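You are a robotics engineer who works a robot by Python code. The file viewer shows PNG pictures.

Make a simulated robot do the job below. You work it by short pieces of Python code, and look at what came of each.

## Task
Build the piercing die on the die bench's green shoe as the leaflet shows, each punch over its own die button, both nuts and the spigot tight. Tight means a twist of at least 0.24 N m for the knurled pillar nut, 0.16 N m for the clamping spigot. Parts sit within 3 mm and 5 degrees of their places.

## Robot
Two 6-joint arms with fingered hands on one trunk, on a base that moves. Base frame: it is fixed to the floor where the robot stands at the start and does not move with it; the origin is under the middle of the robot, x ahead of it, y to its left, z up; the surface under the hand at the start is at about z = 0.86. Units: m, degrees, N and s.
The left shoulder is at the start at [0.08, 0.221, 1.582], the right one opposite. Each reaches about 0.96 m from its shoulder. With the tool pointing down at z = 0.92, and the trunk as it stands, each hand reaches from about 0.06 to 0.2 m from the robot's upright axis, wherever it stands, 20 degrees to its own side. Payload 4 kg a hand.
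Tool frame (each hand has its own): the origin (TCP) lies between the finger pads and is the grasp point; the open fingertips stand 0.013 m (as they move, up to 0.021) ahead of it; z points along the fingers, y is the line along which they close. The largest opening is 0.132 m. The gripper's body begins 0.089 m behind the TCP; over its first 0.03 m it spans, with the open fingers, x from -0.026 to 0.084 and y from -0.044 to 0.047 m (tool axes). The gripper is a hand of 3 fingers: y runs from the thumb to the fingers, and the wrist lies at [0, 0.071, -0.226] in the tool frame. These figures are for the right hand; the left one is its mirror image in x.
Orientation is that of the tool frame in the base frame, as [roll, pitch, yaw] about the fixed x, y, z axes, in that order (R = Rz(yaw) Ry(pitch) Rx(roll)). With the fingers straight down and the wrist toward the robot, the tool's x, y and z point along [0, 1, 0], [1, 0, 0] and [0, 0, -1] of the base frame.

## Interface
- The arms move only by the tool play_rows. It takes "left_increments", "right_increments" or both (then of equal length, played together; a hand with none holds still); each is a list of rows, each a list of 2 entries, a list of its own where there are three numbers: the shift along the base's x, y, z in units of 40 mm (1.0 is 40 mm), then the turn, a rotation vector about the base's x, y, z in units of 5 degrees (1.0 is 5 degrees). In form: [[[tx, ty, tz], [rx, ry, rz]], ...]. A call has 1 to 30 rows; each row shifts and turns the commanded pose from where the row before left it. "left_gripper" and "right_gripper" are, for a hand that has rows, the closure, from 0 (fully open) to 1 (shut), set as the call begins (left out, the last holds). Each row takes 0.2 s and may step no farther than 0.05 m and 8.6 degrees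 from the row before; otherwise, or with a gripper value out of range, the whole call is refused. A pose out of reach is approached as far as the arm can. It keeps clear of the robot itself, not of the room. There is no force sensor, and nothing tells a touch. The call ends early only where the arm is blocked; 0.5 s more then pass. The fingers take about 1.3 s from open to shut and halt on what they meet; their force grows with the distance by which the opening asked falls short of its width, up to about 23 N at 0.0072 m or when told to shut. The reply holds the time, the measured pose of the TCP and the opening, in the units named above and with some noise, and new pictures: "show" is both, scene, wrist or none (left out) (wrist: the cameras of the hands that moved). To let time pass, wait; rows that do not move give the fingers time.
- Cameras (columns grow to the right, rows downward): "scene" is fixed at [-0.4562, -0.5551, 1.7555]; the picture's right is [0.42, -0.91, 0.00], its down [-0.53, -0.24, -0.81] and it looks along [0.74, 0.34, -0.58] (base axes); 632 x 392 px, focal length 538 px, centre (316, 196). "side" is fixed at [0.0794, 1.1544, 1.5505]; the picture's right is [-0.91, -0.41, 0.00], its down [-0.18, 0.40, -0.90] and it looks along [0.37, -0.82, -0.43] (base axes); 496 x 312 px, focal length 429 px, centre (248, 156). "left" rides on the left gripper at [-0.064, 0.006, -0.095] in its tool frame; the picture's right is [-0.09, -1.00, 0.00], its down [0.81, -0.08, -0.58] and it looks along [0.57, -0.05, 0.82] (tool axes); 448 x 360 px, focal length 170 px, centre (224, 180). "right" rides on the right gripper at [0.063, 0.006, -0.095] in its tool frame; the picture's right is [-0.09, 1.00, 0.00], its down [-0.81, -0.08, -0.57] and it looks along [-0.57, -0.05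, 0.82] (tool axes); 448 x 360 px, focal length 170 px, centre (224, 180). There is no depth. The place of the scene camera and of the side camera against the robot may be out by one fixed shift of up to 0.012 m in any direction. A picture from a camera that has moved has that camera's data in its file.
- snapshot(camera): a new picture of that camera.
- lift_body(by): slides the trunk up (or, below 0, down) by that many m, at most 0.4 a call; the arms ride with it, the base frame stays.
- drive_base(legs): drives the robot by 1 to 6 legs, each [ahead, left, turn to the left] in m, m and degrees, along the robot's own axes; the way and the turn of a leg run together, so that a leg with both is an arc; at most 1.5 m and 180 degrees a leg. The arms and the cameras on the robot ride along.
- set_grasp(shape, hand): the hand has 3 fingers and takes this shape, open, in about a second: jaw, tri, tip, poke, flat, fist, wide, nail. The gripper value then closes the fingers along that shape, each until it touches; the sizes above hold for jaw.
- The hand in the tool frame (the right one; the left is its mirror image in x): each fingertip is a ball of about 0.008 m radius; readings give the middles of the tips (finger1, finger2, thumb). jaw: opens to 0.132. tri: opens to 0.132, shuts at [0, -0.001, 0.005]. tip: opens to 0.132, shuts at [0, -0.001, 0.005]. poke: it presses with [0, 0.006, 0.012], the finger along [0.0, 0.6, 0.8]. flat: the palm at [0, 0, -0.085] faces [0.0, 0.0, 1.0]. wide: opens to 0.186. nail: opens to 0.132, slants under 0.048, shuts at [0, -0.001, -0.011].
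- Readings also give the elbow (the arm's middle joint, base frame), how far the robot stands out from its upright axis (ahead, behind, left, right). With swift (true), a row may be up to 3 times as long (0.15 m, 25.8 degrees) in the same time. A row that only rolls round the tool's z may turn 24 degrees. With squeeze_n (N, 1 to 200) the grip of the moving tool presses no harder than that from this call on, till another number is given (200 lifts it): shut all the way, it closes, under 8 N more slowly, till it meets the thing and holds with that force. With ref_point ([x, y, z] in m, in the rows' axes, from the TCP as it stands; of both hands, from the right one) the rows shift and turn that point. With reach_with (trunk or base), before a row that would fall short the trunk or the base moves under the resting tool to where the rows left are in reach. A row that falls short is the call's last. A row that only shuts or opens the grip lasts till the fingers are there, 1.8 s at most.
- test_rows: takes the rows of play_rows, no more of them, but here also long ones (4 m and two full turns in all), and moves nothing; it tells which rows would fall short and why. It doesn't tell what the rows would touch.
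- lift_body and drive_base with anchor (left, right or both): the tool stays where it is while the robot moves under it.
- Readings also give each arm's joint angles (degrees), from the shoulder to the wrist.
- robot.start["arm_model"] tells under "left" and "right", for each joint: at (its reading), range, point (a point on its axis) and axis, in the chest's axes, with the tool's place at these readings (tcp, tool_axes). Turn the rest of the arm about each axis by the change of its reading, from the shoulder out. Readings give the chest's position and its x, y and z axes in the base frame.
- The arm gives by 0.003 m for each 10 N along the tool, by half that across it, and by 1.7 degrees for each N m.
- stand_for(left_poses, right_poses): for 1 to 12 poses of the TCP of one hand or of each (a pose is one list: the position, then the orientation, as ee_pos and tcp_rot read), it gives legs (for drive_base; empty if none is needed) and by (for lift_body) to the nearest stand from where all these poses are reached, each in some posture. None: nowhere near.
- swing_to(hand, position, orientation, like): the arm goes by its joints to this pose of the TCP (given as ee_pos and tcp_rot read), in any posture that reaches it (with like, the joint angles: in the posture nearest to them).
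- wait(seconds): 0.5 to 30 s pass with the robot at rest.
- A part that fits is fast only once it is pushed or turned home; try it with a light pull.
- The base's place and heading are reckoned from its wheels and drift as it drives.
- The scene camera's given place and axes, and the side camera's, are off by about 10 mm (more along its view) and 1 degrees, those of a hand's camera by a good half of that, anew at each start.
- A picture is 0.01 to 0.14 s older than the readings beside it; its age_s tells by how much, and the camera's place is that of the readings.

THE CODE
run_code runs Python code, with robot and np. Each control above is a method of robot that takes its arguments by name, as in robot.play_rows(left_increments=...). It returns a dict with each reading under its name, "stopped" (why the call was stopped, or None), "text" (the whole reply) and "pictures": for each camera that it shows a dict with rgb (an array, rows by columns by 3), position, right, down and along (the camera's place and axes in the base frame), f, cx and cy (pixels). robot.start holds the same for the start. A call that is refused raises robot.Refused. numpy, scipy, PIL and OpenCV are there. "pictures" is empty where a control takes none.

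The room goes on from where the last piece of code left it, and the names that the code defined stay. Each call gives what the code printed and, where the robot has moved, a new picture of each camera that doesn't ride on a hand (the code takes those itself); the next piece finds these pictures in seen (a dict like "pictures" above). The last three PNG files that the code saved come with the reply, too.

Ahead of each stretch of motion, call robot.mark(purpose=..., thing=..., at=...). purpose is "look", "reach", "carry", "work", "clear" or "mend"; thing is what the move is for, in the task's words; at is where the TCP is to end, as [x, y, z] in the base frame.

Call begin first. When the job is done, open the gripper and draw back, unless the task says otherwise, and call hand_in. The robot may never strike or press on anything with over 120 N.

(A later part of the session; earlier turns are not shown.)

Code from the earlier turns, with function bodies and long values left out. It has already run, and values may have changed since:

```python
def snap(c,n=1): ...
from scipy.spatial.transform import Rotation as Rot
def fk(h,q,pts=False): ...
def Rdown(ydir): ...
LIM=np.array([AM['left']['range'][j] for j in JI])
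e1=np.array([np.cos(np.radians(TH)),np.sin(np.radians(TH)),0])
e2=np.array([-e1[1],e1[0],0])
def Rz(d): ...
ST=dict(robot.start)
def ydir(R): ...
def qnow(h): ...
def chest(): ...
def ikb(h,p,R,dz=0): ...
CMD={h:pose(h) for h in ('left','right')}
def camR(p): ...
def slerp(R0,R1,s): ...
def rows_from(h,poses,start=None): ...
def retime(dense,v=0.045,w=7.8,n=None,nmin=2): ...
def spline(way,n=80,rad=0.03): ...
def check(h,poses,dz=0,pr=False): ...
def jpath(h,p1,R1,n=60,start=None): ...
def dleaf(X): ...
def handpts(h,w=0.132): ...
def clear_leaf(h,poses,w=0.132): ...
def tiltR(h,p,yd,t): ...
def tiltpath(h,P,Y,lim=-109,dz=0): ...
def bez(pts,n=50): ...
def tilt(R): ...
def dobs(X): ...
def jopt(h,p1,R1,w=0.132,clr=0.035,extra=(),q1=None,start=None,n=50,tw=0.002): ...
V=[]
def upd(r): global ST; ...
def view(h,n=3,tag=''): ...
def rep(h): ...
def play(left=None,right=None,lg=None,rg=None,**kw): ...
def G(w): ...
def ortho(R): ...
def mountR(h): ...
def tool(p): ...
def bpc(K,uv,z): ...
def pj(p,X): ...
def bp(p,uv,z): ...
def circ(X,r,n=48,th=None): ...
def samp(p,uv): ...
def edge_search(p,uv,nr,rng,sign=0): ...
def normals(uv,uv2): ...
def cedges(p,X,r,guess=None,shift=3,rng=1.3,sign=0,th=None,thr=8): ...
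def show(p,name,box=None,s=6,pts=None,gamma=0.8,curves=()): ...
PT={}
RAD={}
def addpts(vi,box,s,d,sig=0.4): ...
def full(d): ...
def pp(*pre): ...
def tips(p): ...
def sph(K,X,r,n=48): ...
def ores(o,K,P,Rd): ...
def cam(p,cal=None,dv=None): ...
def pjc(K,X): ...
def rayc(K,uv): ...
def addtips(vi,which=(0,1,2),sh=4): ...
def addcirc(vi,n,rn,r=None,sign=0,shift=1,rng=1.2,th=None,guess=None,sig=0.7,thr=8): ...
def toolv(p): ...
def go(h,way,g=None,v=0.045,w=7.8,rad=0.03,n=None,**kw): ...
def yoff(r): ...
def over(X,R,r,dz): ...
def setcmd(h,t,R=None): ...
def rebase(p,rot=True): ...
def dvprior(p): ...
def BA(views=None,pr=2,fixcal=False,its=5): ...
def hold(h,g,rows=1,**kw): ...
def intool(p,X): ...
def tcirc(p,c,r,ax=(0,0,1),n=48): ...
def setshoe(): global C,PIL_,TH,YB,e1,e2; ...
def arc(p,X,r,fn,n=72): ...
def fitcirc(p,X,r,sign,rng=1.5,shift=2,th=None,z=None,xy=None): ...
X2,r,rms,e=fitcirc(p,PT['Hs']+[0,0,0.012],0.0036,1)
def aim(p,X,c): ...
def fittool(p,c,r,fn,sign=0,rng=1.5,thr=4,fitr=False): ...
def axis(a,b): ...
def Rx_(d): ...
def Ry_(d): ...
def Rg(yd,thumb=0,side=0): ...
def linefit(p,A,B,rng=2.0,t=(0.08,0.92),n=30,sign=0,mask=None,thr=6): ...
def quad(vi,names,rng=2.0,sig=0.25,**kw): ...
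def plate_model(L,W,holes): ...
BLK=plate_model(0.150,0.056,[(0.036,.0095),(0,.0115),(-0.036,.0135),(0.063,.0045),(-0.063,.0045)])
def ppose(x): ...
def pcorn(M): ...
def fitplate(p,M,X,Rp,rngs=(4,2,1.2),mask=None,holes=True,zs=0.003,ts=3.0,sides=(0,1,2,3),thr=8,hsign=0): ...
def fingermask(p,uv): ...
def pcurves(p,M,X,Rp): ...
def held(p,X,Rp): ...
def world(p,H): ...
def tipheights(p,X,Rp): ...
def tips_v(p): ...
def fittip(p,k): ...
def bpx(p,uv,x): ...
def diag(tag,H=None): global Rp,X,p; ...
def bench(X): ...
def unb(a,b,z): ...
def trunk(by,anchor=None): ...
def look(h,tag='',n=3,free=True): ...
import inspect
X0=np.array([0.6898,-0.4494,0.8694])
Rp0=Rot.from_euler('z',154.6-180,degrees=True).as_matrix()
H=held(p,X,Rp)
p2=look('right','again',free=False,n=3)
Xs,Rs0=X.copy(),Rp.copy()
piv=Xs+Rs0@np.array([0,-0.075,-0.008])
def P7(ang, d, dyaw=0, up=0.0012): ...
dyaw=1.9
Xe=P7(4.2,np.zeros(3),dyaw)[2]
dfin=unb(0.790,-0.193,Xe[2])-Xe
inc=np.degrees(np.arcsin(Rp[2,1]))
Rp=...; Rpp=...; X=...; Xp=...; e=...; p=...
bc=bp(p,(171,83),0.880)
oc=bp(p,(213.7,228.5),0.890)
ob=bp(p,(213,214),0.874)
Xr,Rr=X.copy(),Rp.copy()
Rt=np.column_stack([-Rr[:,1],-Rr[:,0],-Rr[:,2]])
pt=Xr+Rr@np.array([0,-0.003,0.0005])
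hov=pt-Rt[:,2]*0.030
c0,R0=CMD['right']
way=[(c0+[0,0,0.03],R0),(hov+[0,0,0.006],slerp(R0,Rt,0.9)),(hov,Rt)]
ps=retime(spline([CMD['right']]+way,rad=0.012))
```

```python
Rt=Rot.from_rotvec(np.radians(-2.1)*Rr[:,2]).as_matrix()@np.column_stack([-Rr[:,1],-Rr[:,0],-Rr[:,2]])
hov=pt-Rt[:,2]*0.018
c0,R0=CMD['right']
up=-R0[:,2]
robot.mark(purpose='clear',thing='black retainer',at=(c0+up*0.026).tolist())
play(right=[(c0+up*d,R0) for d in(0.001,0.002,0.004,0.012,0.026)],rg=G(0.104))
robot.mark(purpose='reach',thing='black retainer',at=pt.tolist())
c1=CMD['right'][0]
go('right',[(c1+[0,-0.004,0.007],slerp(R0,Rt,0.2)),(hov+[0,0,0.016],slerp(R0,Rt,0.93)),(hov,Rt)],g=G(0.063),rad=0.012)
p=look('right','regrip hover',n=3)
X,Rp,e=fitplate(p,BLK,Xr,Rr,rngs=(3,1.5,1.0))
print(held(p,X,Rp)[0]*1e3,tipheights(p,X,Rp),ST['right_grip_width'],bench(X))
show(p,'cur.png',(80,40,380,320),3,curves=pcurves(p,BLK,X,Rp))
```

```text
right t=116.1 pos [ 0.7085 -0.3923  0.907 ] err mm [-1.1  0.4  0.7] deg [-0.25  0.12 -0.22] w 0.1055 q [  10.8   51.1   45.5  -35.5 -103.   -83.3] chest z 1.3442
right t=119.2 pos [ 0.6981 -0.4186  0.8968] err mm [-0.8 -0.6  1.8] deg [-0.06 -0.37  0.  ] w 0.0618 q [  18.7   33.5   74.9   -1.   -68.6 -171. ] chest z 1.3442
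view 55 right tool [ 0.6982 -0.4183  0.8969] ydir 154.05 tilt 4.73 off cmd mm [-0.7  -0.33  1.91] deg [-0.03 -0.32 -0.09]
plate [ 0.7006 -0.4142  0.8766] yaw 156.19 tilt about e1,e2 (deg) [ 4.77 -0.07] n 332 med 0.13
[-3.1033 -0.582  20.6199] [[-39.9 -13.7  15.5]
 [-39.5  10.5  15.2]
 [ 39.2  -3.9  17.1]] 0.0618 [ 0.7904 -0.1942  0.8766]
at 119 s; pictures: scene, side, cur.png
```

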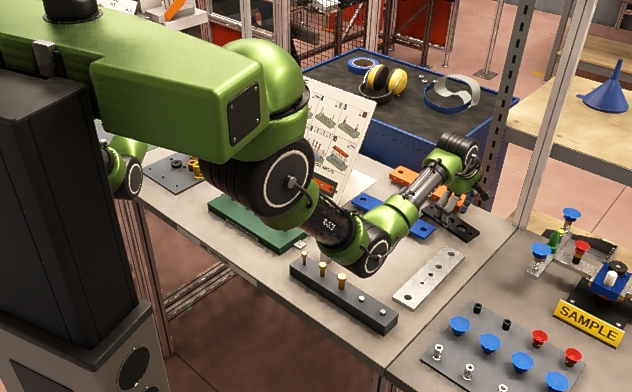

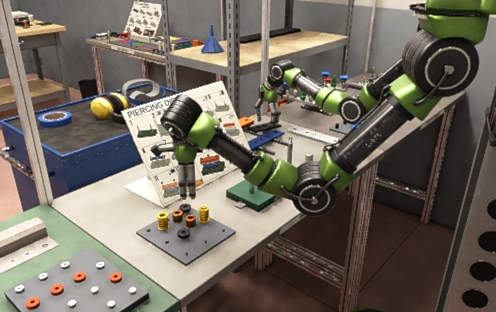

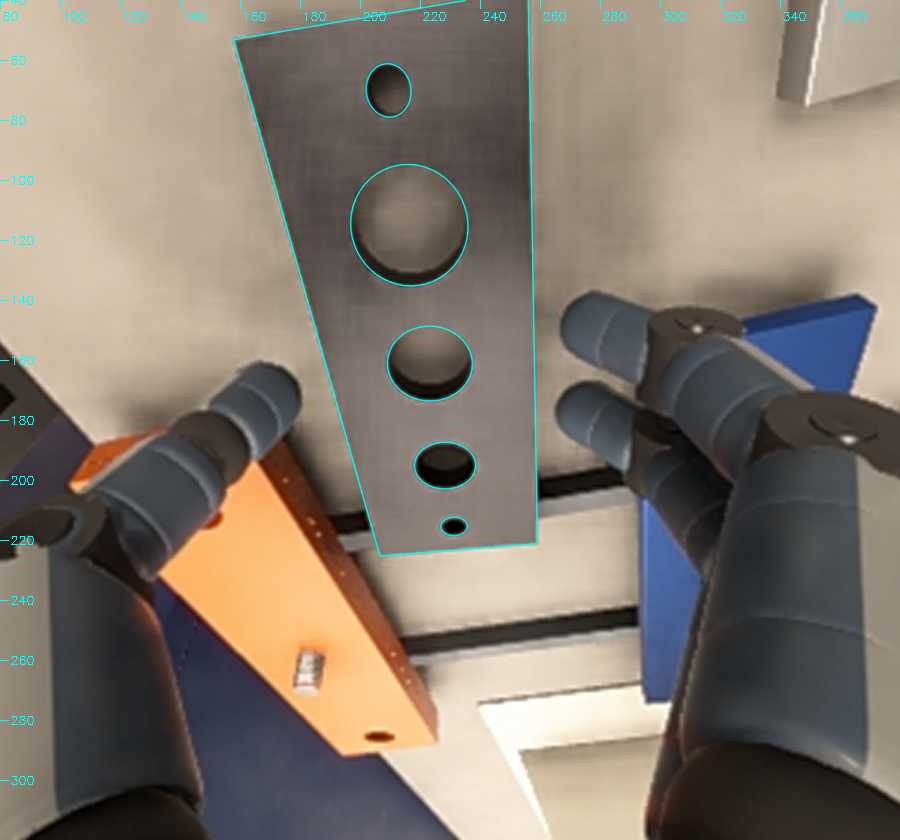

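```python
c0,R0=CMD['right']
Rt=R0@Rx_(-0.6)
pt=c0+R0[:,2]*0.0203
robot.mark(purpose='reach',thing='black retainer',at=pt.tolist())
go('right',[(pt,Rt)],v=0.012)
p=look('right','regrip down',free=False,n=2)
X,Rp,e=fitplate(p,BLK,X,Rp,rngs=(2.5,1.5,1.0))
th=tipheights(p,X,Rp);print(held(p,X,Rp)[0]*1e3,th,ST['right_grip_width'],bench(X))
if -5.6<th[:,2].mean()<-3.2:
    hold('right',G(0.04),squeeze_n=200)
    p=look('right','regrip closed',free=False,n=2)
    X,Rp,e=fitplate(p,BLK,X,Rp,rngs=(2.5,1.5,1.0))
    H=held(p,X,Rp);print(H[0]*1e3,tipheights(p,X,Rp),ST['right_grip_width'],bench(X))
show(p,'cur.png',(80,0,380,280),3,curves=pcurves(p,BLK,X,Rp))
```

```text
right t=121.1 pos [ 0.6985 -0.4167  0.8761] err mm [-0.8 -0.3  1.4] deg [-0.06 -0.15 -0.08] w 0.0618 q [  18.5   33.2   71.8   -1.2  -66.  -170.7] chest z 1.3442
view 56 right tool [ 0.6983 -0.4164  0.8755] ydir 153.97 tilt 4.81 off cmd mm [-1.06  0.02  0.75] deg [-0.02 -0.1  -0.22]
plate [ 0.7009 -0.414   0.8766] yaw 156.11 tilt about e1,e2 (deg) [ 4.75 -0.  ] n 328 med 0.13
[-3.3671 -1.2942 -0.8703] [[-40.6 -13.9  -5.4]
 [-40.2  10.3  -5.8]
 [ 38.4  -4.2  -4.9]] 0.0618 [ 0.7906 -0.194   0.8766]
right t=122.0 pos [ 0.6989 -0.4171  0.8756] err mm [-0.4 -0.7  0.9] deg [-0.06 -0.15 -0.08] w 0.0518 q [  18.5   33.3   71.7   -1.2  -65.9 -170.7] chest z 1.3442
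view 57 right tool [ 0.6985 -0.4171  0.8752] ydir 154.04 tilt 4.83 off cmd mm [-0.86 -0.68  0.45] deg [-0.   -0.15 -0.15]
plate [ 0.7001 -0.4141  0.8768] yaw 156.12 tilt about e1,e2 (deg) [ 5.02 -0.95] n 305 med 0.12
[-3.5231 -0.0844 -1.3389] [[-34.3 -14.4  -5.8]
 [-34.1   9.7  -5.2]
 [ 33.4  -5.1  -5.1]] 0.0518 [ 0.7898 -0.1943  0.8768]
at 122 s; pictures: scene, side, cur.png
```

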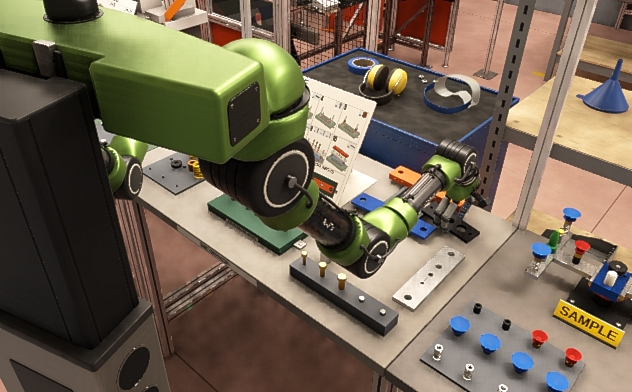

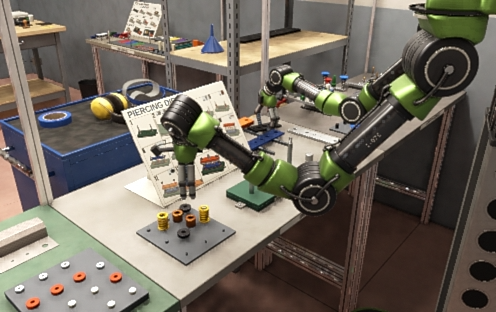

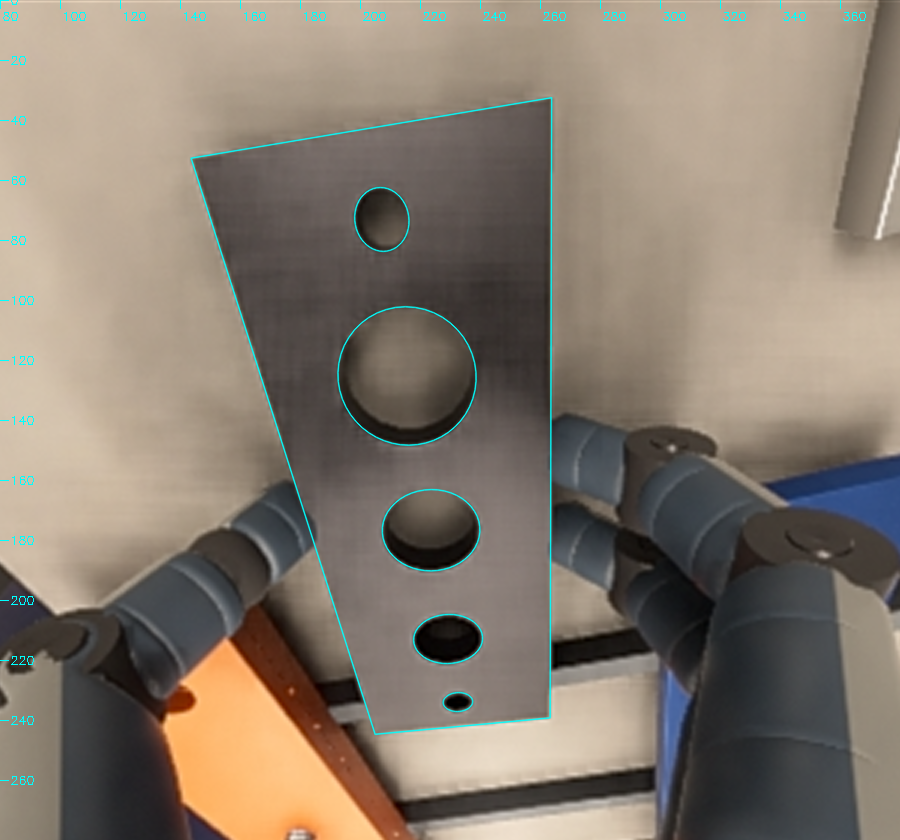

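```python
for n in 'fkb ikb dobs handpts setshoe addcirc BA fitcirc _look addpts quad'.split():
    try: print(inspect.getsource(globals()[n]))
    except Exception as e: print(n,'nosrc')
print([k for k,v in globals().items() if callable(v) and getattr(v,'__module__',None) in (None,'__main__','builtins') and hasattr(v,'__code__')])
print(LIM)
pp('H','D','P','B')
print(RAD)
```

```text
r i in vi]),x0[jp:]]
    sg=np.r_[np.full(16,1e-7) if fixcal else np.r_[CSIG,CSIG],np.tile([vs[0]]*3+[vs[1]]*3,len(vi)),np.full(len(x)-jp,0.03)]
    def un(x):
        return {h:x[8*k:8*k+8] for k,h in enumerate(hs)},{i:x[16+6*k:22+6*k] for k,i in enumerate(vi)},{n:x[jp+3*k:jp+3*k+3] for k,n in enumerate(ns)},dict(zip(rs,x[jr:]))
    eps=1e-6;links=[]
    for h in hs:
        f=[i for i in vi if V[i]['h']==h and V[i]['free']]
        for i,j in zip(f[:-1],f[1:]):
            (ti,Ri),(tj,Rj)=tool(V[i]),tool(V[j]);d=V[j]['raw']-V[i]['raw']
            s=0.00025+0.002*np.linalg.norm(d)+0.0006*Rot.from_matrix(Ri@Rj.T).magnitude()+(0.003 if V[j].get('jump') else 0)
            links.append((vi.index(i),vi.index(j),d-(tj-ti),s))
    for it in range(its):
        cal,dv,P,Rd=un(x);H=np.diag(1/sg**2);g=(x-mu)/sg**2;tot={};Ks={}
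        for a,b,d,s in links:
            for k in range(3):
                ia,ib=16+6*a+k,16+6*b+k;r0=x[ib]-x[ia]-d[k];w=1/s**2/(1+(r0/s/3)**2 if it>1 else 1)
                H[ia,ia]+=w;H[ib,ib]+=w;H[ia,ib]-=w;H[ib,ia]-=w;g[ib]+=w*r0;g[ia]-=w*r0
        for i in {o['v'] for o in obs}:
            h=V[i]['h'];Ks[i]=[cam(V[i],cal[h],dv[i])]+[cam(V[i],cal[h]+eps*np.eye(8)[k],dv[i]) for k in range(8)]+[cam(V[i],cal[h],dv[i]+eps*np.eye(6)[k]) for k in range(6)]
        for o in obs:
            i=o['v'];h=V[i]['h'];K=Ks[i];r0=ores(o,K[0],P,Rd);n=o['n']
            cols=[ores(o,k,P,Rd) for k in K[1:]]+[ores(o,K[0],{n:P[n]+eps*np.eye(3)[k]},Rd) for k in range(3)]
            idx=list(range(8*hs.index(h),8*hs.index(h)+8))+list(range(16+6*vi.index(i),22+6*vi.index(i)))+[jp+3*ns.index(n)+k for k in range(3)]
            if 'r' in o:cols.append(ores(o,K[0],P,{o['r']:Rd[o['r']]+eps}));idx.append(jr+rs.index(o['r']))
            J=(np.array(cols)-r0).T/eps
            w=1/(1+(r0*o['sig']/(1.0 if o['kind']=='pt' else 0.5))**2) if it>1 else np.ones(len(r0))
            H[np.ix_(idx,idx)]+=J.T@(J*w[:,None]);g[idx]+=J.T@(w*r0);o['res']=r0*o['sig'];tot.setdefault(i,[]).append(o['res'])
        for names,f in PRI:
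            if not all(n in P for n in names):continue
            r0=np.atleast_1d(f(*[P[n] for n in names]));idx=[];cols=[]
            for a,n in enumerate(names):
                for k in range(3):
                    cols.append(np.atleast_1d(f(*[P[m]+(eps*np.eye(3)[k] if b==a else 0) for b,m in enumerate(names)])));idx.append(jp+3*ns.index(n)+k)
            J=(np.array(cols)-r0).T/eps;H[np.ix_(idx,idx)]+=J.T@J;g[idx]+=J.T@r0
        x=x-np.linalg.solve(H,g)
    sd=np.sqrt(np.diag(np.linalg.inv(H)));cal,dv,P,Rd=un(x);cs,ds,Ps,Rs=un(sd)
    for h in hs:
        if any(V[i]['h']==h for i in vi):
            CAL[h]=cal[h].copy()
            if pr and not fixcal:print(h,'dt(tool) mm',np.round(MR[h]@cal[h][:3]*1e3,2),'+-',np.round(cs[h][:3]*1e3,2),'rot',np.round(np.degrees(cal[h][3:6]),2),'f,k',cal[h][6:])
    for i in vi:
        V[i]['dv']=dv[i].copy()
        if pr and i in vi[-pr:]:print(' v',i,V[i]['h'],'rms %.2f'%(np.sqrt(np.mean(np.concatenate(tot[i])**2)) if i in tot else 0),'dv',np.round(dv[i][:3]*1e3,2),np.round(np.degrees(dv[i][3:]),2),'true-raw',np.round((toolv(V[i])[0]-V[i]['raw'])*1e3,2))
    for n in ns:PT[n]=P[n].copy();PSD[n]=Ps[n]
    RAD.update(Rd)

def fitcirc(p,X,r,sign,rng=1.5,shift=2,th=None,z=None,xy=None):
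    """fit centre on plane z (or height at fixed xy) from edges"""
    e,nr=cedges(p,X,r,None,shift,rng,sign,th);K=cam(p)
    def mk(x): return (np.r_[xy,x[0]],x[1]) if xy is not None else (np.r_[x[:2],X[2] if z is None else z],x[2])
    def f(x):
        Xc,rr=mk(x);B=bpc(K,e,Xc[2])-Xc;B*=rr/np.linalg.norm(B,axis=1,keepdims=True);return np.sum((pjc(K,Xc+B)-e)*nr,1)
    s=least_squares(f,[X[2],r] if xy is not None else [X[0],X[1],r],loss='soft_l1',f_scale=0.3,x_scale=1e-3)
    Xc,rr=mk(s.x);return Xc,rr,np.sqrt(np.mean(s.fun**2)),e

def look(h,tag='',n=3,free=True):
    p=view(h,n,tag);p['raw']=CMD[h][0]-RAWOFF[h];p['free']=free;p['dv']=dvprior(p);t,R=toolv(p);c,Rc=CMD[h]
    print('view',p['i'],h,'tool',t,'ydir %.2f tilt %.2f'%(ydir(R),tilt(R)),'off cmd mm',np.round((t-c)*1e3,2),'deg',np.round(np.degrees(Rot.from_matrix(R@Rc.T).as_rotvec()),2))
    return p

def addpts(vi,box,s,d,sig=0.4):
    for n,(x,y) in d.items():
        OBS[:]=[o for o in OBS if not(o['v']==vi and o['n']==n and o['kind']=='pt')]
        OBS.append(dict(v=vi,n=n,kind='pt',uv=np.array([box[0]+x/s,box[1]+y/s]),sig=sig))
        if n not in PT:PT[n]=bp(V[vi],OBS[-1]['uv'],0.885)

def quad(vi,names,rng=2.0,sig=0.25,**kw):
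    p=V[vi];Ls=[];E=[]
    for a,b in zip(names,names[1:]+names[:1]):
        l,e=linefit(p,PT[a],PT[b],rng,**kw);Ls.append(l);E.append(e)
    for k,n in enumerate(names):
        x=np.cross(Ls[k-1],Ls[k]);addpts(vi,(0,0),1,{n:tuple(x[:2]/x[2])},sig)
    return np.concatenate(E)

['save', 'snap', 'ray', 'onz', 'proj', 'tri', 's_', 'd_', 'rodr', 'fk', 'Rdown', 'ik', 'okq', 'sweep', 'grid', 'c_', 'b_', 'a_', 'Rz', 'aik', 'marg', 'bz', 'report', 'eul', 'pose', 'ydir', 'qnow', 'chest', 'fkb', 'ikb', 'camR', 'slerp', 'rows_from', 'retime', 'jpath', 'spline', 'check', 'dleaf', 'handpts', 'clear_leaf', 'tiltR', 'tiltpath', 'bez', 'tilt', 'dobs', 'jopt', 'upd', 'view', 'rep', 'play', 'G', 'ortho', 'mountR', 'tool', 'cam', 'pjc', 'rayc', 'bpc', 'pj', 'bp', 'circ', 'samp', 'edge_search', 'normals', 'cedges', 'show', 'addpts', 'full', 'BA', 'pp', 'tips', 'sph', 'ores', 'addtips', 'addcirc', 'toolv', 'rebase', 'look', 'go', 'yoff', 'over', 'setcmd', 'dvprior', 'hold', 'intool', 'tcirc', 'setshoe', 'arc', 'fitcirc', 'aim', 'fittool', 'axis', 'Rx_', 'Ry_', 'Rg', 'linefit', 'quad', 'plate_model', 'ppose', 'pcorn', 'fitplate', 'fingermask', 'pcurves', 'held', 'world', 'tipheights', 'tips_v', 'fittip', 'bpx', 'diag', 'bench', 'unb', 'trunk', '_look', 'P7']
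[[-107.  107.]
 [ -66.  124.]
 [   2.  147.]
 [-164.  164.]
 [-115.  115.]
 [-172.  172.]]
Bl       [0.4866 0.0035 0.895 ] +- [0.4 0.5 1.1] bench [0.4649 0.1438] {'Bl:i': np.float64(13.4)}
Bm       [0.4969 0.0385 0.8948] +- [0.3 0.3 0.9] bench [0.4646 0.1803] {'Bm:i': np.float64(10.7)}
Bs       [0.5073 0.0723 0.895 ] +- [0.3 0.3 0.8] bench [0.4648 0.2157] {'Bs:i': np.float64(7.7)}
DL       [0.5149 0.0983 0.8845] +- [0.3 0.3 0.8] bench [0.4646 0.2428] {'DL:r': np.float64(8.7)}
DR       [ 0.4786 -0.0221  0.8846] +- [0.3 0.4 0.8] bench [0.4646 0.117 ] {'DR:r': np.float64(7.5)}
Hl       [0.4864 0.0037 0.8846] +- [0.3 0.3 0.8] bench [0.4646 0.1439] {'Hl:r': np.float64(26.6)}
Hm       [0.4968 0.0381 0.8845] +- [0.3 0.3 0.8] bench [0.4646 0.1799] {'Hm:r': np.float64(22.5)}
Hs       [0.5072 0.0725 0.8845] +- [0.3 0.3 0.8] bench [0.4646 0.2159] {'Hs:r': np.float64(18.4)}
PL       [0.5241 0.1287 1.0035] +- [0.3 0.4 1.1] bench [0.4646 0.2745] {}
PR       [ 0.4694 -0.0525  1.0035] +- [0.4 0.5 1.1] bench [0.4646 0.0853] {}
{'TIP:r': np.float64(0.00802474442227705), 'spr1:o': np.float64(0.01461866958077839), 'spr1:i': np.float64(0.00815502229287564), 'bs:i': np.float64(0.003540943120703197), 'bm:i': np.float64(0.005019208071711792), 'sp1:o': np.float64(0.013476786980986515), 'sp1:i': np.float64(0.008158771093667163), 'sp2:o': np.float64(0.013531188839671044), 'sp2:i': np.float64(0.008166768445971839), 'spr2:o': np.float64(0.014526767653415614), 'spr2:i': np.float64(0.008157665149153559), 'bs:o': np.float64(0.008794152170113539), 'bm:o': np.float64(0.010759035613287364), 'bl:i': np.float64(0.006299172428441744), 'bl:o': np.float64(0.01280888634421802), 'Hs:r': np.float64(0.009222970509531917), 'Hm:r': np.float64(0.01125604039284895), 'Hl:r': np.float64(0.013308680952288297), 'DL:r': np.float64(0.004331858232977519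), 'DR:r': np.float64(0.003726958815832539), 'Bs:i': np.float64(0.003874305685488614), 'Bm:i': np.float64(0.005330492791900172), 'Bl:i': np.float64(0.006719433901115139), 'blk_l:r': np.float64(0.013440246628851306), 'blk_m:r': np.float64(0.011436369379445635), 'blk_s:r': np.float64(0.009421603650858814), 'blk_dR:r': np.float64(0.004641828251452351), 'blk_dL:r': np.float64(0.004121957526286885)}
at 122 s; pictures: none, as the robot has not moved
```

```python
def links(h,q,dz=0):
    c,A=chest();c=c+[0,0,dz];T,R,out,ax=fk(h,q,True);return [c+A@o for o in out]
print(np.round(links('right',qnow('right')),3),ST['right_elbow'])
print(np.round(links('left',qnow('left')),3),ST['left_elbow'])
C=PT['Hm'].copy()
for dz in(0,0.08,0.16,0.24):
    for z in(0.897,1.03):
        q=ikb('right',[C[0],C[1],z],Rdown(161.1),dz)
        print(dz,z,np.round(q),np.round(links('right',q,dz)[2:5],3).tolist())
    q=ikb('left',CMD['left'][0],CMD['left'][1],dz);print('  left anchored',None if q is None else np.round(q))
    q=ikb('right',CMD['right'][0]+[0,0,0.04],Rdown(153),dz);print('  right here',None if q is None else np.round(q))
for nm,P,yd in(('blue',(0.656,-0.270,0.88),163),('orange',(0.815,-0.323,0.885),160),('white',(0.4866,-0.42,0.875),253.9),('white',(0.4866,-0.42,0.875),73.9)):
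    for dz in(-0.03,0,0.08,0.16,0.24):
        q=ikb('right',P,Rdown(yd),dz);print(nm,yd,dz,None if q is None else (np.round(q),np.round(links('right',q,dz)[2],3)))
```

```text
[[ 0.078 -0.224  1.448]
 [ 0.078 -0.223  1.344]
 [ 0.304 -0.299  1.051]
 [ 0.413 -0.335  1.043]
 [ 0.626 -0.407  1.103]
 [ 0.668 -0.422  1.049]] [0.3042, -0.2966, 1.0525]
[[0.078 0.218 1.448]
 [0.078 0.218 1.345]
 [0.291 0.291 1.043]
 [0.397 0.327 1.075]
 [0.576 0.388 1.209]
 [0.599 0.349 1.156]] [0.2927, 0.2918, 1.0421]
0 0.897 [ -39.   15.  104.  -33.  -94. -132.] [[0.182, -0.139, 0.992], [0.271, -0.067, 1.011], [0.43, 0.061, 1.123]]
0 1.03 [ -39.   26.  113.  -36. -110. -143.] [[0.232, -0.099, 1.024], [0.311, -0.035, 1.081], [0.43, 0.061, 1.256]]
  left anchored [  19.   31.   93.   42. -109.  121.]
  right here [  16.   35.   75.   -7.  -71. -169.]
0.08 0.897 [ -39.   12.   94.  -33.  -83. -125.] [[0.166, -0.152, 1.065], [0.256, -0.08, 1.058], [0.43, 0.061, 1.123]]
0.08 1.03 [ -39.   19.  108.  -34. -101. -136.] [[0.199, -0.125, 1.081], [0.285, -0.056, 1.116], [0.43, 0.061, 1.256]]
  left anchored [  19.   27.   87.   40. -101.  113.]
  right here [  16.   33.   65.   -8.  -59. -167.]
0.16 0.897 [ -39.   11.   82.  -35.  -72. -118.] [[0.163, -0.155, 1.143], [0.249, -0.085, 1.111], [0.43, 0.06, 1.123]]
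0.16 1.03 [ -39.   14.  101.  -33.  -90. -130.] [[0.176, -0.145, 1.149], [0.265, -0.072, 1.159], [0.43, 0.061, 1.256]]
  left anchored [ 19.  24.  77.  39. -91. 106.]
  right here [  16.   35.   48.  -10.  -44. -164.]
0.24 0.897 [ -39.   13.   65.  -39.  -61. -108.] [[0.175, -0.145, 1.228], [0.253, -0.083, 1.169], [0.43, 0.06, 1.123]]
0.24 1.03 [ -39.   11.   91.  -34.  -80. -123.] [[0.163, -0.154, 1.223], [0.253, -0.082, 1.208], [0.43, 0.06, 1.256]]
  left anchored [ 19.  25.  62.  40. -81.  97.]
  right here None
blue 163 -0.03 (array([   3.,   24.,   92.,   -9.,  -77., -167.]), array([ 0.266, -0.233,  0.987]))
blue 163 0 (array([   3.,   23.,   89.,   -9.,  -73., -166.]), array([ 0.258, -0.232,  1.013]))
blue 163 0.08 (array([   3.,   21.,   79.,  -10.,  -61., -164.]), array([ 0.245, -0.232,  1.086]))
blue 163 0.16 (array([   3.,   21.,   64.,  -12.,  -47., -161.]), array([ 0.251, -0.232,  1.169]))
blue 163 0.24 (array([   3.,   28.,   40.,  -18.,  -30., -153.]), array([ 0.287, -0.234,  1.27 ]))
orange 160 -0.03 (array([   6.,   56.,   37.,  -11.,  -54., -163.]), array([ 0.407, -0.26 ,  1.134]))
orange 160 0 (array([   6.,   57.,   28.,  -12.,  -47., -161.]), array([ 0.413, -0.261,  1.174]))
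orange 160 0.08 None
orange 160 0.16 None
orange 160 0.24 None
white 253.9 -0.03 (array([  34.,   18.,  101.,   47., -123.,   97.]), array([ 0.204, -0.308,  0.969]))
white 253.9 0 (array([  34.,   16.,   98.,   45., -120.,   93.]), array([ 0.196, -0.303,  0.995]))
white 253.9 0.08 (array([  34.,   14.,   88.,   41., -110.,   84.]), array([ 0.184, -0.294,  1.069]))
white 253.9 0.16 (array([  34.,   14.,   74.,   38., -100.,   75.]), array([ 0.185, -0.296,  1.15 ]))
white 253.9 0.24 (array([ 34.,  19.,  54.,  38., -87.,  65.]), array([ 0.207, -0.31 ,  1.241]))
white 73.9 -0.03 (array([  17.,   15.,  105.,  -44., -112., -111.]), array([ 0.205, -0.261,  0.961]))
white 73.9 0 (array([  17.,   13.,  102.,  -43., -109., -107.]), array([ 0.195, -0.258,  0.987]))
white 73.9 0.08 (array([ 17.,  10.,  92., -41., -99., -99.]), array([ 0.179, -0.253,  1.062]))
white 73.9 0.16 (array([ 17.,  10.,  79., -40., -89., -90.]), array([ 0.179, -0.253,  1.142]))
white 73.9 0.24 (array([ 17.,  14.,  60., -41., -78., -80.]), array([ 0.201, -0.26 ,  1.229]))
at 122 s; pictures: none, as the robot has not moved
```

```python
p=V[57];X,Rp,e=fitplate(p,BLK,X,Rp,rngs=(1.5,1.0));H=held(p,X,Rp)
c0,R0=CMD['right']
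robot.mark(purpose='carry',thing='black retainer',at=[float(C[0]),float(C[1]),0.8965])
R1=slerp(R0,Rdown(ydir(R0)),0.6)
play(right=[(c0+[0,0,d],slerp(R0,R1,s)) for d,s in((0.002,0),(0.006,0.2),(0.012,0.6),(0.017,0.9),(0.019,1))])
def hchk(tag,M=None,H0=None,n=2,rngs=(2.5,1.5,1.0),**kw):
    global p,X,Rp,H
    p=look('right',tag,n=n,free=False);Xp,Rpp=world(p,H0 or H)
    X,Rp,e=fitplate(p,M or BLK,Xp,Rpp,rngs=rngs,**kw);H=held(p,X,Rp)
    print('  in tool',np.round(H[0]*1e3,2),'tips',tipheights(p,X,Rp).tolist(),ST['right_grip_width']);return len(e)
n_=hchk('lifted')
show(p,'cur.png',(80,0,380,280),3,curves=pcurves(p,BLK,X,Rp))
```

```text
plate [ 0.7001 -0.4141  0.8768] yaw 156.11 tilt about e1,e2 (deg) [ 5.01 -1.  ] n 305 med 0.13
right t=123.6 pos [ 0.6999 -0.4163  0.8933] err mm [ 0.6  0.1 -0.4] deg [ 0.2  -0.41 -0.26] w 0.0514 q [  17.4   33.4   74.7   -4.1  -68.3 -170.5] chest z 1.3442
view 58 right tool [ 0.6999 -0.4161  0.8936] ydir 153.89 tilt 2.21 off cmd mm [ 0.6   0.31 -0.11] deg [ 0.18 -0.44 -0.28]
plate [ 0.7016 -0.4127  0.8942] yaw 155.83 tilt about e1,e2 (deg) [-0.15 -1.35] n 306 med 0.13
  in tool [-3.77  0.03 -0.43] tips [[-34.1, -14.5, -5.5], [-34.0, 9.6, -3.9], [33.8, -4.7, -4.7]] 0.0514
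at 124 s; pictures: scene, side, cur.png
```

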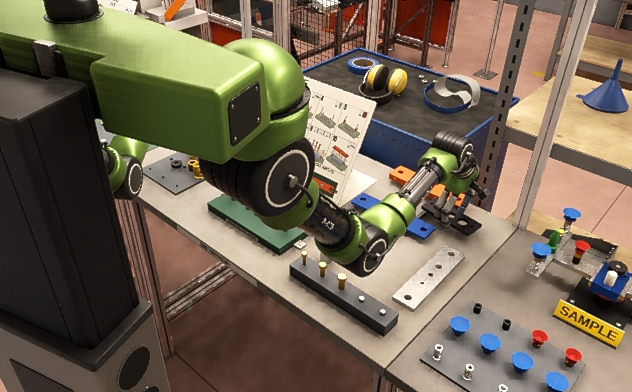

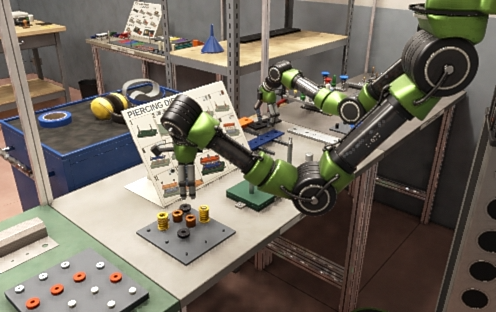

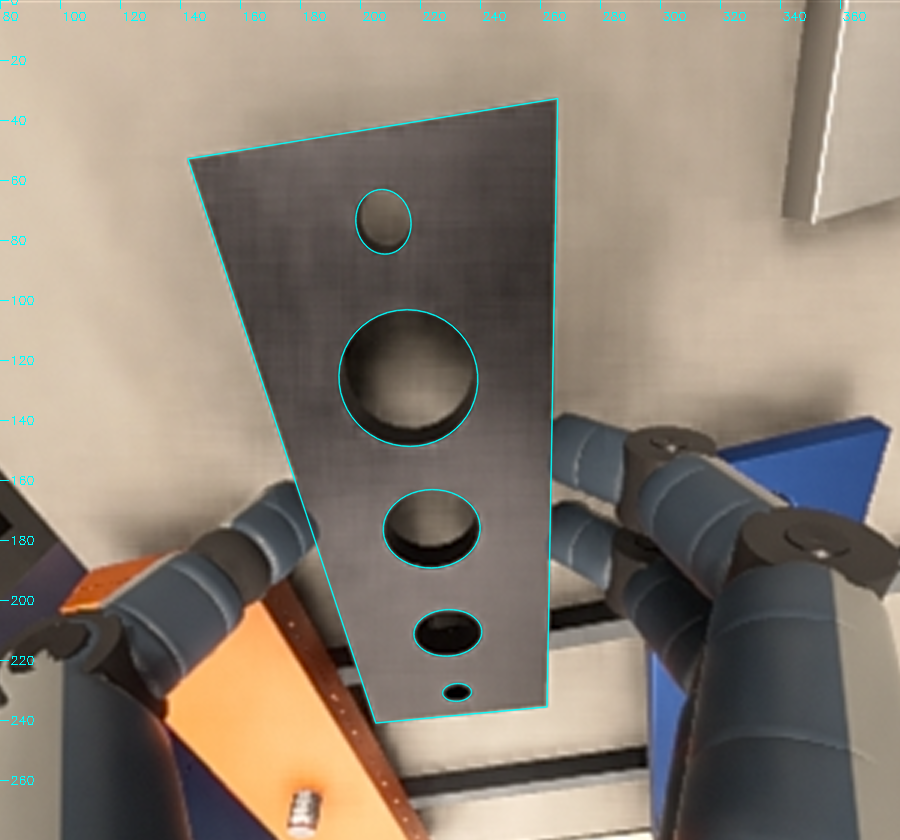

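```python
def hang(H):  # plate's pitch (left end down +) and roll in the tool
    return np.round(np.degrees([np.arcsin(H[1][2,1]),np.arcsin(H[1][2,0])]),2)
print(hang(H))
hchk('lifted2');print(hang(H),p['r'].get('time'),p['r'].keys())
```

```text
[ 2.18 -1.54]
view 59 right tool [ 0.6999 -0.4161  0.8936] ydir 153.89 tilt 2.21 off cmd mm [ 0.6   0.31 -0.11] deg [ 0.18 -0.44 -0.28]
plate [ 0.7016 -0.4127  0.8942] yaw 155.83 tilt about e1,e2 (deg) [-0.15 -1.38] n 306 med 0.13
  in tool [-3.77  0.04 -0.42] tips [[-34.1, -14.5, -5.4], [-34.0, 9.6, -3.8], [33.8, -4.7, -4.7]] 0.0514
[ 2.17 -1.57] None dict_keys(['stopped', 'taken'])
at 124 s; pictures: none, as the robot has not moved
```

```python
upd(robot.wait(seconds=1.0))
hchk('lifted3');print(hang(H),ST['time'])
```

```text
view 60 right tool [ 0.6999 -0.4163  0.8936] ydir 153.89 tilt 2.21 off cmd mm [ 0.6   0.06 -0.16] deg [ 0.18 -0.45 -0.28]
plate [ 0.7016 -0.413   0.8942] yaw 155.82 tilt about e1,e2 (deg) [-0.14 -1.34] n 304 med 0.13
  in tool [-3.76  0.03 -0.44] tips [[-34.1, -14.5, -5.5], [-34.0, 9.6, -3.9], [33.8, -4.7, -4.7]] 0.0514
[ 2.17 -1.53] 124.6
at 125 s; pictures: scene, side
```

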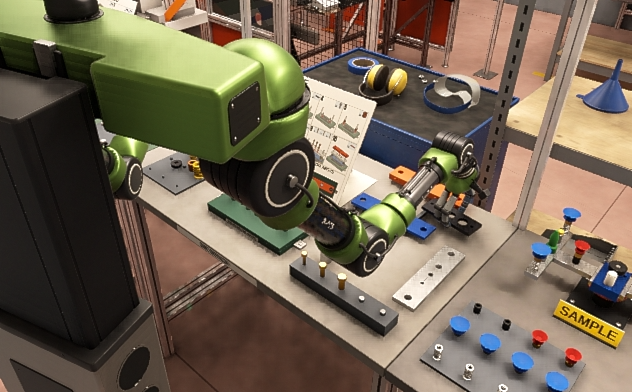

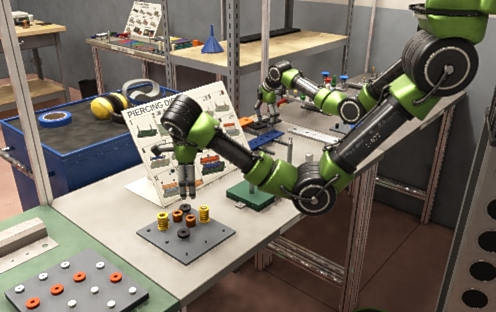

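```python
robot.mark(purpose='carry',thing='black retainer',at=[float(C[0]),float(C[1]),0.899])
trunk(0.13,anchor='left')
hchk('up');print(hang(H))
def plateR(yaw,pitch=0,roll=0):
    # pitch>0: left end down ; roll>0: far side down
    return Rz(yaw-180)@Rot.from_euler('x',-pitch,degrees=True).as_matrix()@Rot.from_euler('y',roll,degrees=True).as_matrix()
def toolfor(Xt,Rt,H): R=Rt@H[1].T;return np.array(Xt)-R@H[0],R
YB=np.degrees(np.arctan2(*(PT['PL']-PT['PR'])[[1,0]]))+90;print(YB)
tp,tR=toolfor([C[0],C[1],0.918],plateR(YB,2.9,0),H);print(tp,ydir(tR),tilt(tR),tR[:,2]@e2,tR[:,2]@e1)
ok=abs(hang(H)[0]-2.2)<1 and abs(H[0][2]+0.0004)<0.0007
if ok:
    c0,R0=CMD['right']
    top=np.r_[tp[:2],1.04]
    go('right',[(top,tR),(np.r_[tp[:2],0.96],tR)],v=0.04,rad=0.022)
    p=look('right','ret hover',n=3);Xp,Rpp=world(p,H)
    X,Rp,e=fitplate(p,BLK,Xp,Rpp,rngs=(2.5,1.5,1.0));H=held(p,X,Rp);print(H[0]*1e3,hang(H))
    show(p,'cur.png',(0,0,448,360),3,curves=pcurves(p,BLK,X,Rp)+[pj(p,circ(PT[n],r)) for n,r in(('Bs',.009),('Bm',.011),('Bl',.013),('PL',.006),('PR',.006),('DL',.0042),('DR',.0042))])
```

```text
left t=127.1 pos [0.6167 0.3283 0.9807] err mm [0.3 0.1 0.7] deg [-0.32  0.16 -0.1 ] w 0.0453 q [ 18.8  24.2  82.5  39.6 -95.9 109.3] chest z 1.4716
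right t=127.1 pos [ 0.699  -0.4151  1.0244] err mm [-0.3  1.3  0.7] deg [-0.11 -0.15 -0.26] w 0.039 q [  17.3   33.6   74.6   -4.4  -68.7 -170.5] chest z 1.4716
view 61 right tool [ 0.6995 -0.4157  1.0242] ydir 153.92 tilt 1.81 off cmd mm [0.18 0.65 0.41] deg [-0.14 -0.13 -0.26]
plate [ 0.7012 -0.4119  1.0239] yaw 156.13 tilt about e1,e2 (deg) [ 0.27 -0.48] n 67 med 0.26
  in tool [-4.2   0.24  0.39] tips [[-27.1, -15.1, -5.0], [-27.4, 8.9, -3.8], [28.6, -4.5, -4.4]] 0.039
[ 1.45 -0.78]
163.21546088029874
[0.4956 0.0341 0.9185] 160.95506175203118 1.6450883907370442 -0.025286117556374568 -0.013593258765562747
at 127 s; pictures: scene, side
```

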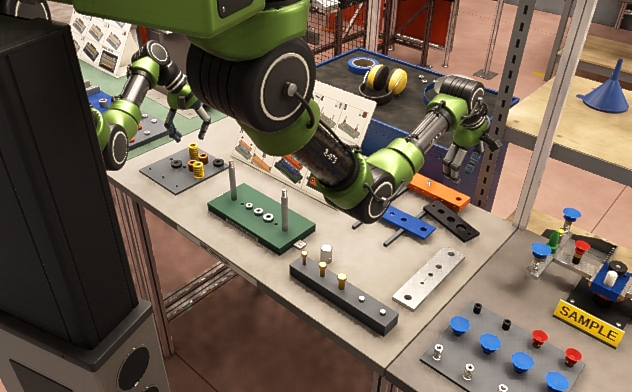

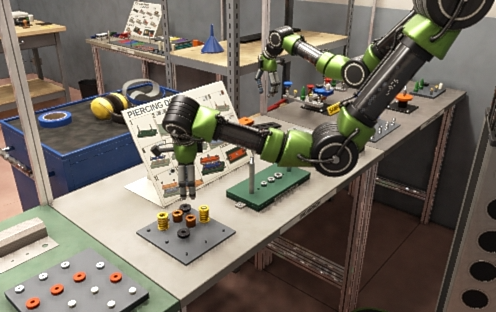

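```python
p=look('right','after drop',n=3)
show(p,'cur.png',(0,0,448,360),3,curves=pcurves(p,BLK,Xr,Rr))
a=snap('scene',3);show(a,'sc.png',(340,150,520,280),6)
```

```text
view 62 right tool [ 0.6995 -0.4157  1.0242] ydir 153.92 tilt 1.81 off cmd mm [0.18 0.65 0.41] deg [-0.14 -0.13 -0.26]
at 127 s; pictures: cur.png, sc.png
```

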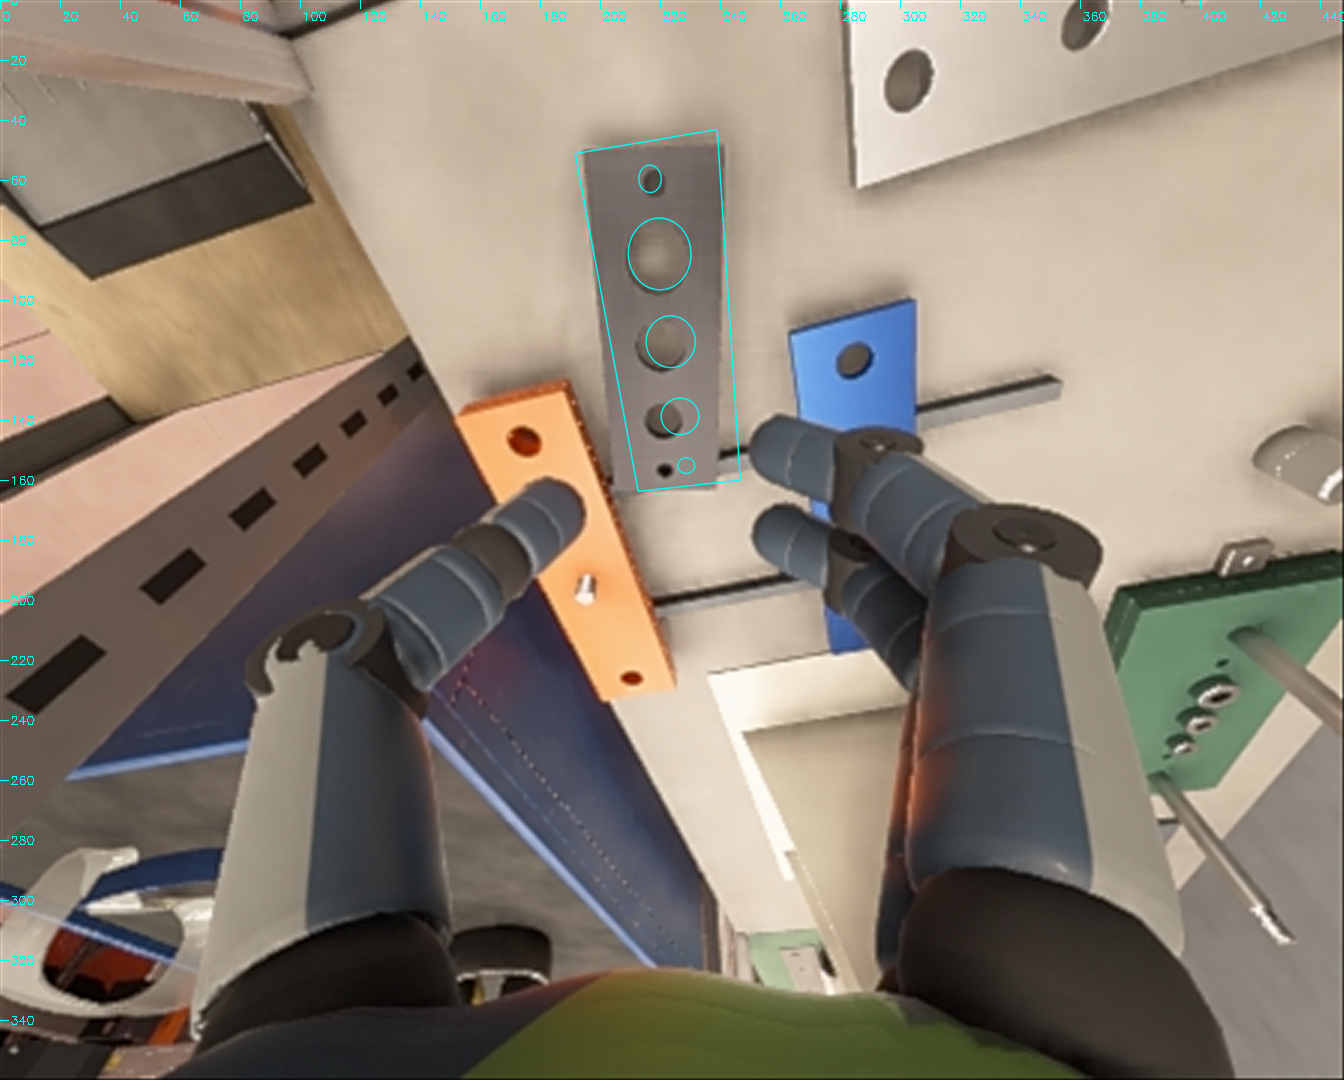

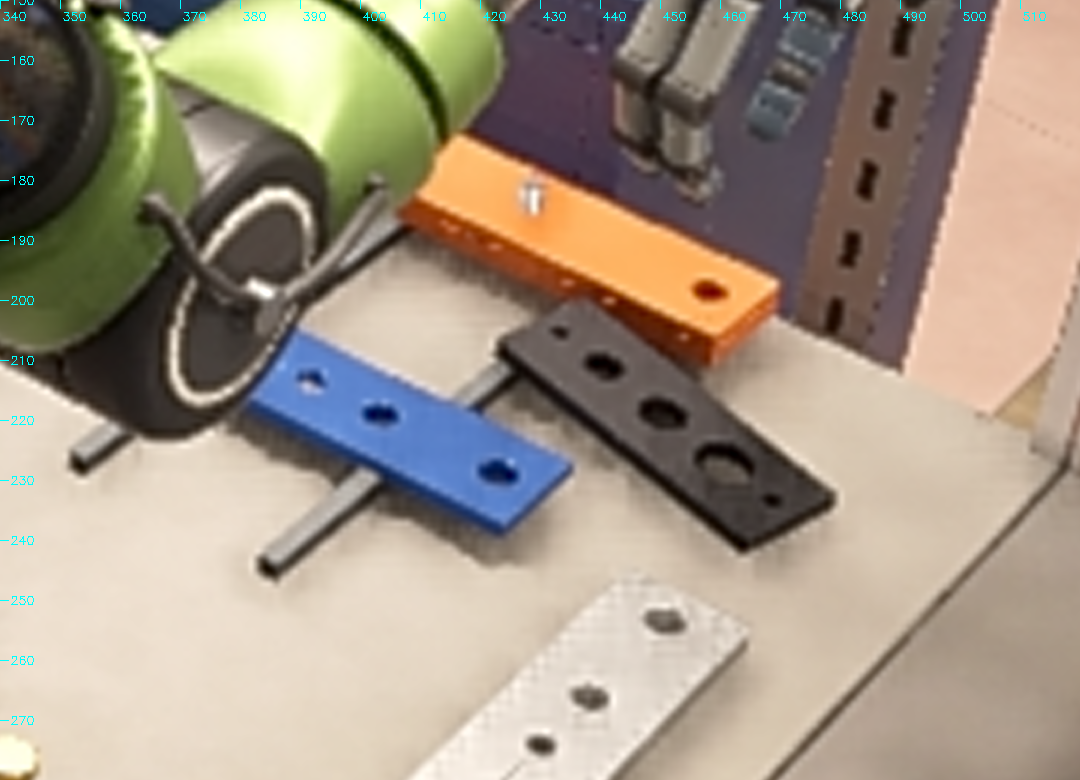

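```python
p=V[62]
cs=[(584/3,151/3),(725/3,144/3),(717/3,487/3),(612/3,492/3)]
P4=[bp(p,c,z) for c,z in zip(cs,(0.870,0.870,0.882,0.882))]
Xg=np.mean(P4,0);d=(P4[2]+P4[3]-P4[0]-P4[1]);yw=np.degrees(np.arctan2(d[1],d[0]))+90;print(Xg,yw,np.linalg.norm(d)/2)
X,Rp,e=fitplate(p,BLK,Xg,plateR(yw,-4.6,0),rngs=(2.5,1.5,1.0),zs=0.001,ts=1.0)
print(bench(X))
show(p,'cur.png',(140,30,320,240),5,curves=pcurves(p,BLK,X,Rp),pts=[pj(p,bc),pj(p,oc),pj(p,ob)] and None)
for n,a in(('blue',bc),('or top',oc),('or bot',ob)):print(n,pj(p,a),(a-X)@Rp*1e3)
```

```text
[ 0.7059 -0.4141  0.876 ] 149.7515597055495 0.14989114038918147
plate [ 0.7056 -0.4144  0.8772] yaw 150.26 tilt about e1,e2 (deg) [4.84 0.71] n 329 med 0.13
[ 0.7952 -0.193   0.8772]
blue [263.9479 111.5212] [-60.5283  -4.3914   1.2796]
or top [189.0499 130.3392] [43.689  16.0502 12.9202]
or bot [191.1022 126.1965] [43.6906 14.5583 -3.0192]
at 127 s; pictures: cur.png
```

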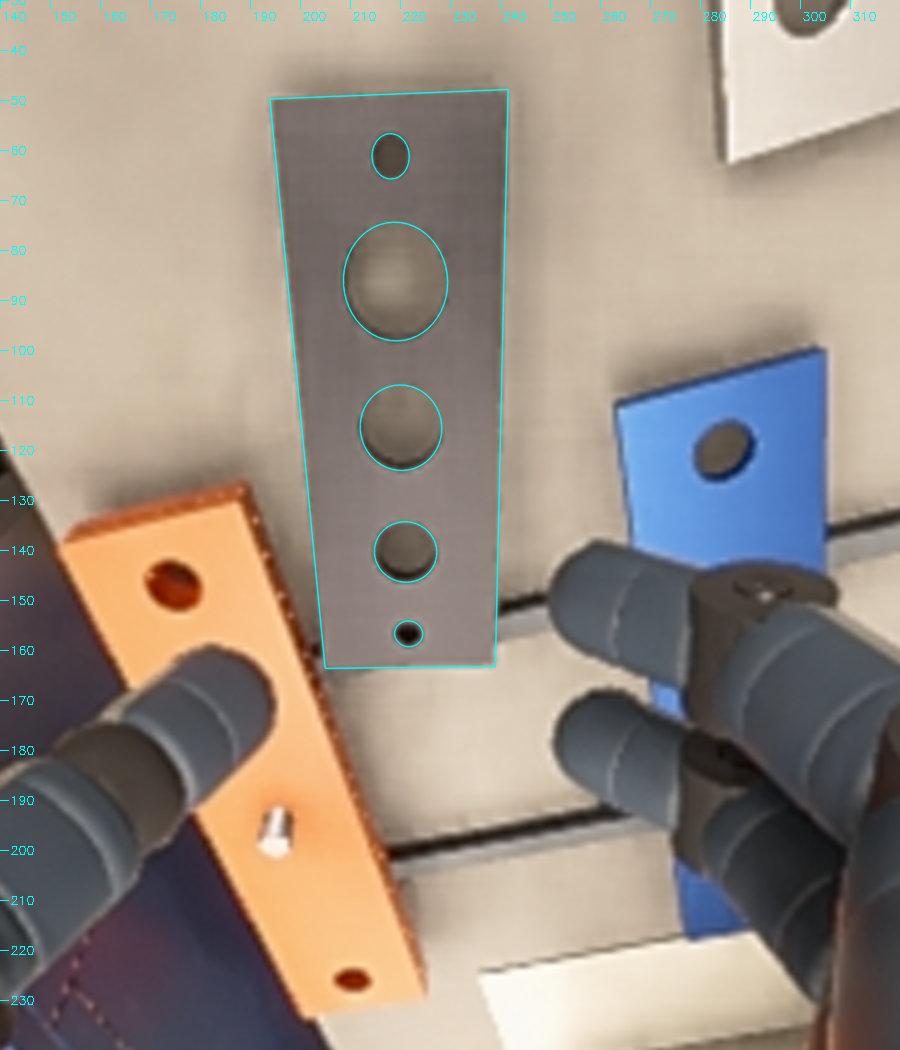

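```python
Xr,Rr=X.copy(),Rp.copy()
def gripR(Rr,skew=0): return Rot.from_rotvec(np.radians(skew)*Rr[:,2]).as_matrix()@np.column_stack([-Rr[:,1],-Rr[:,0],-Rr[:,2]])
Rt=gripR(plateR(150.26,-4.75,0))@Rx_(-0.6)
pt=Xr+Rr@np.array([-0.0008,0.0012,-0.0008])
hov=pt-Rt[:,2]*0.030
print(ikb('right',pt,Rt))
robot.mark(purpose='mend',thing='black retainer',at=pt.tolist())
go('right',[(hov-Rt[:,2]*0.03,Rt),(hov,Rt)],g=G(0.063),v=0.04)
p=look('right','regrip2 hover',n=3)
X,Rp,e=fitplate(p,BLK,Xr,Rr,rngs=(3,1.5,1.0))
H=held(p,X,Rp);print(H[0]*1e3,hang(H),tipheights(p,X,Rp),ST['right_grip_width'],bench(X))
show(p,'cur.png',(80,20,380,300),3,curves=pcurves(p,BLK,X,Rp))
```

```text
[  17.1516   36.2452   44.918    -6.6015  -41.9403 -162.3943]
right t=128.5 pos [ 0.7048 -0.416   0.9065] err mm [ 0.2 -0.8  0.1] deg [-0.06 -0.2   0.12] w 0.0627 q [  17.8   33.3   55.4   -4.9  -49.  -164.6] chest z 1.4716
view 63 right tool [ 0.705  -0.4157  0.9061] ydir 150.35 tilt 4.81 off cmd mm [ 0.44 -0.54 -0.37] deg [-0.06 -0.19  0.04]
plate [ 0.706  -0.4145  0.8764] yaw 150.20 tilt about e1,e2 (deg) [ 4.76 -0.35] n 340 med 0.13
[ 0.9641 -0.4704 29.7201] [0.07 0.32] [[-40.6 -10.3  25. ]
 [-39.1  13.   25. ]
 [ 40.6   0.7  26. ]] 0.0627 [ 0.7956 -0.193   0.8764]
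at 129 s; pictures: scene, side, cur.png
```

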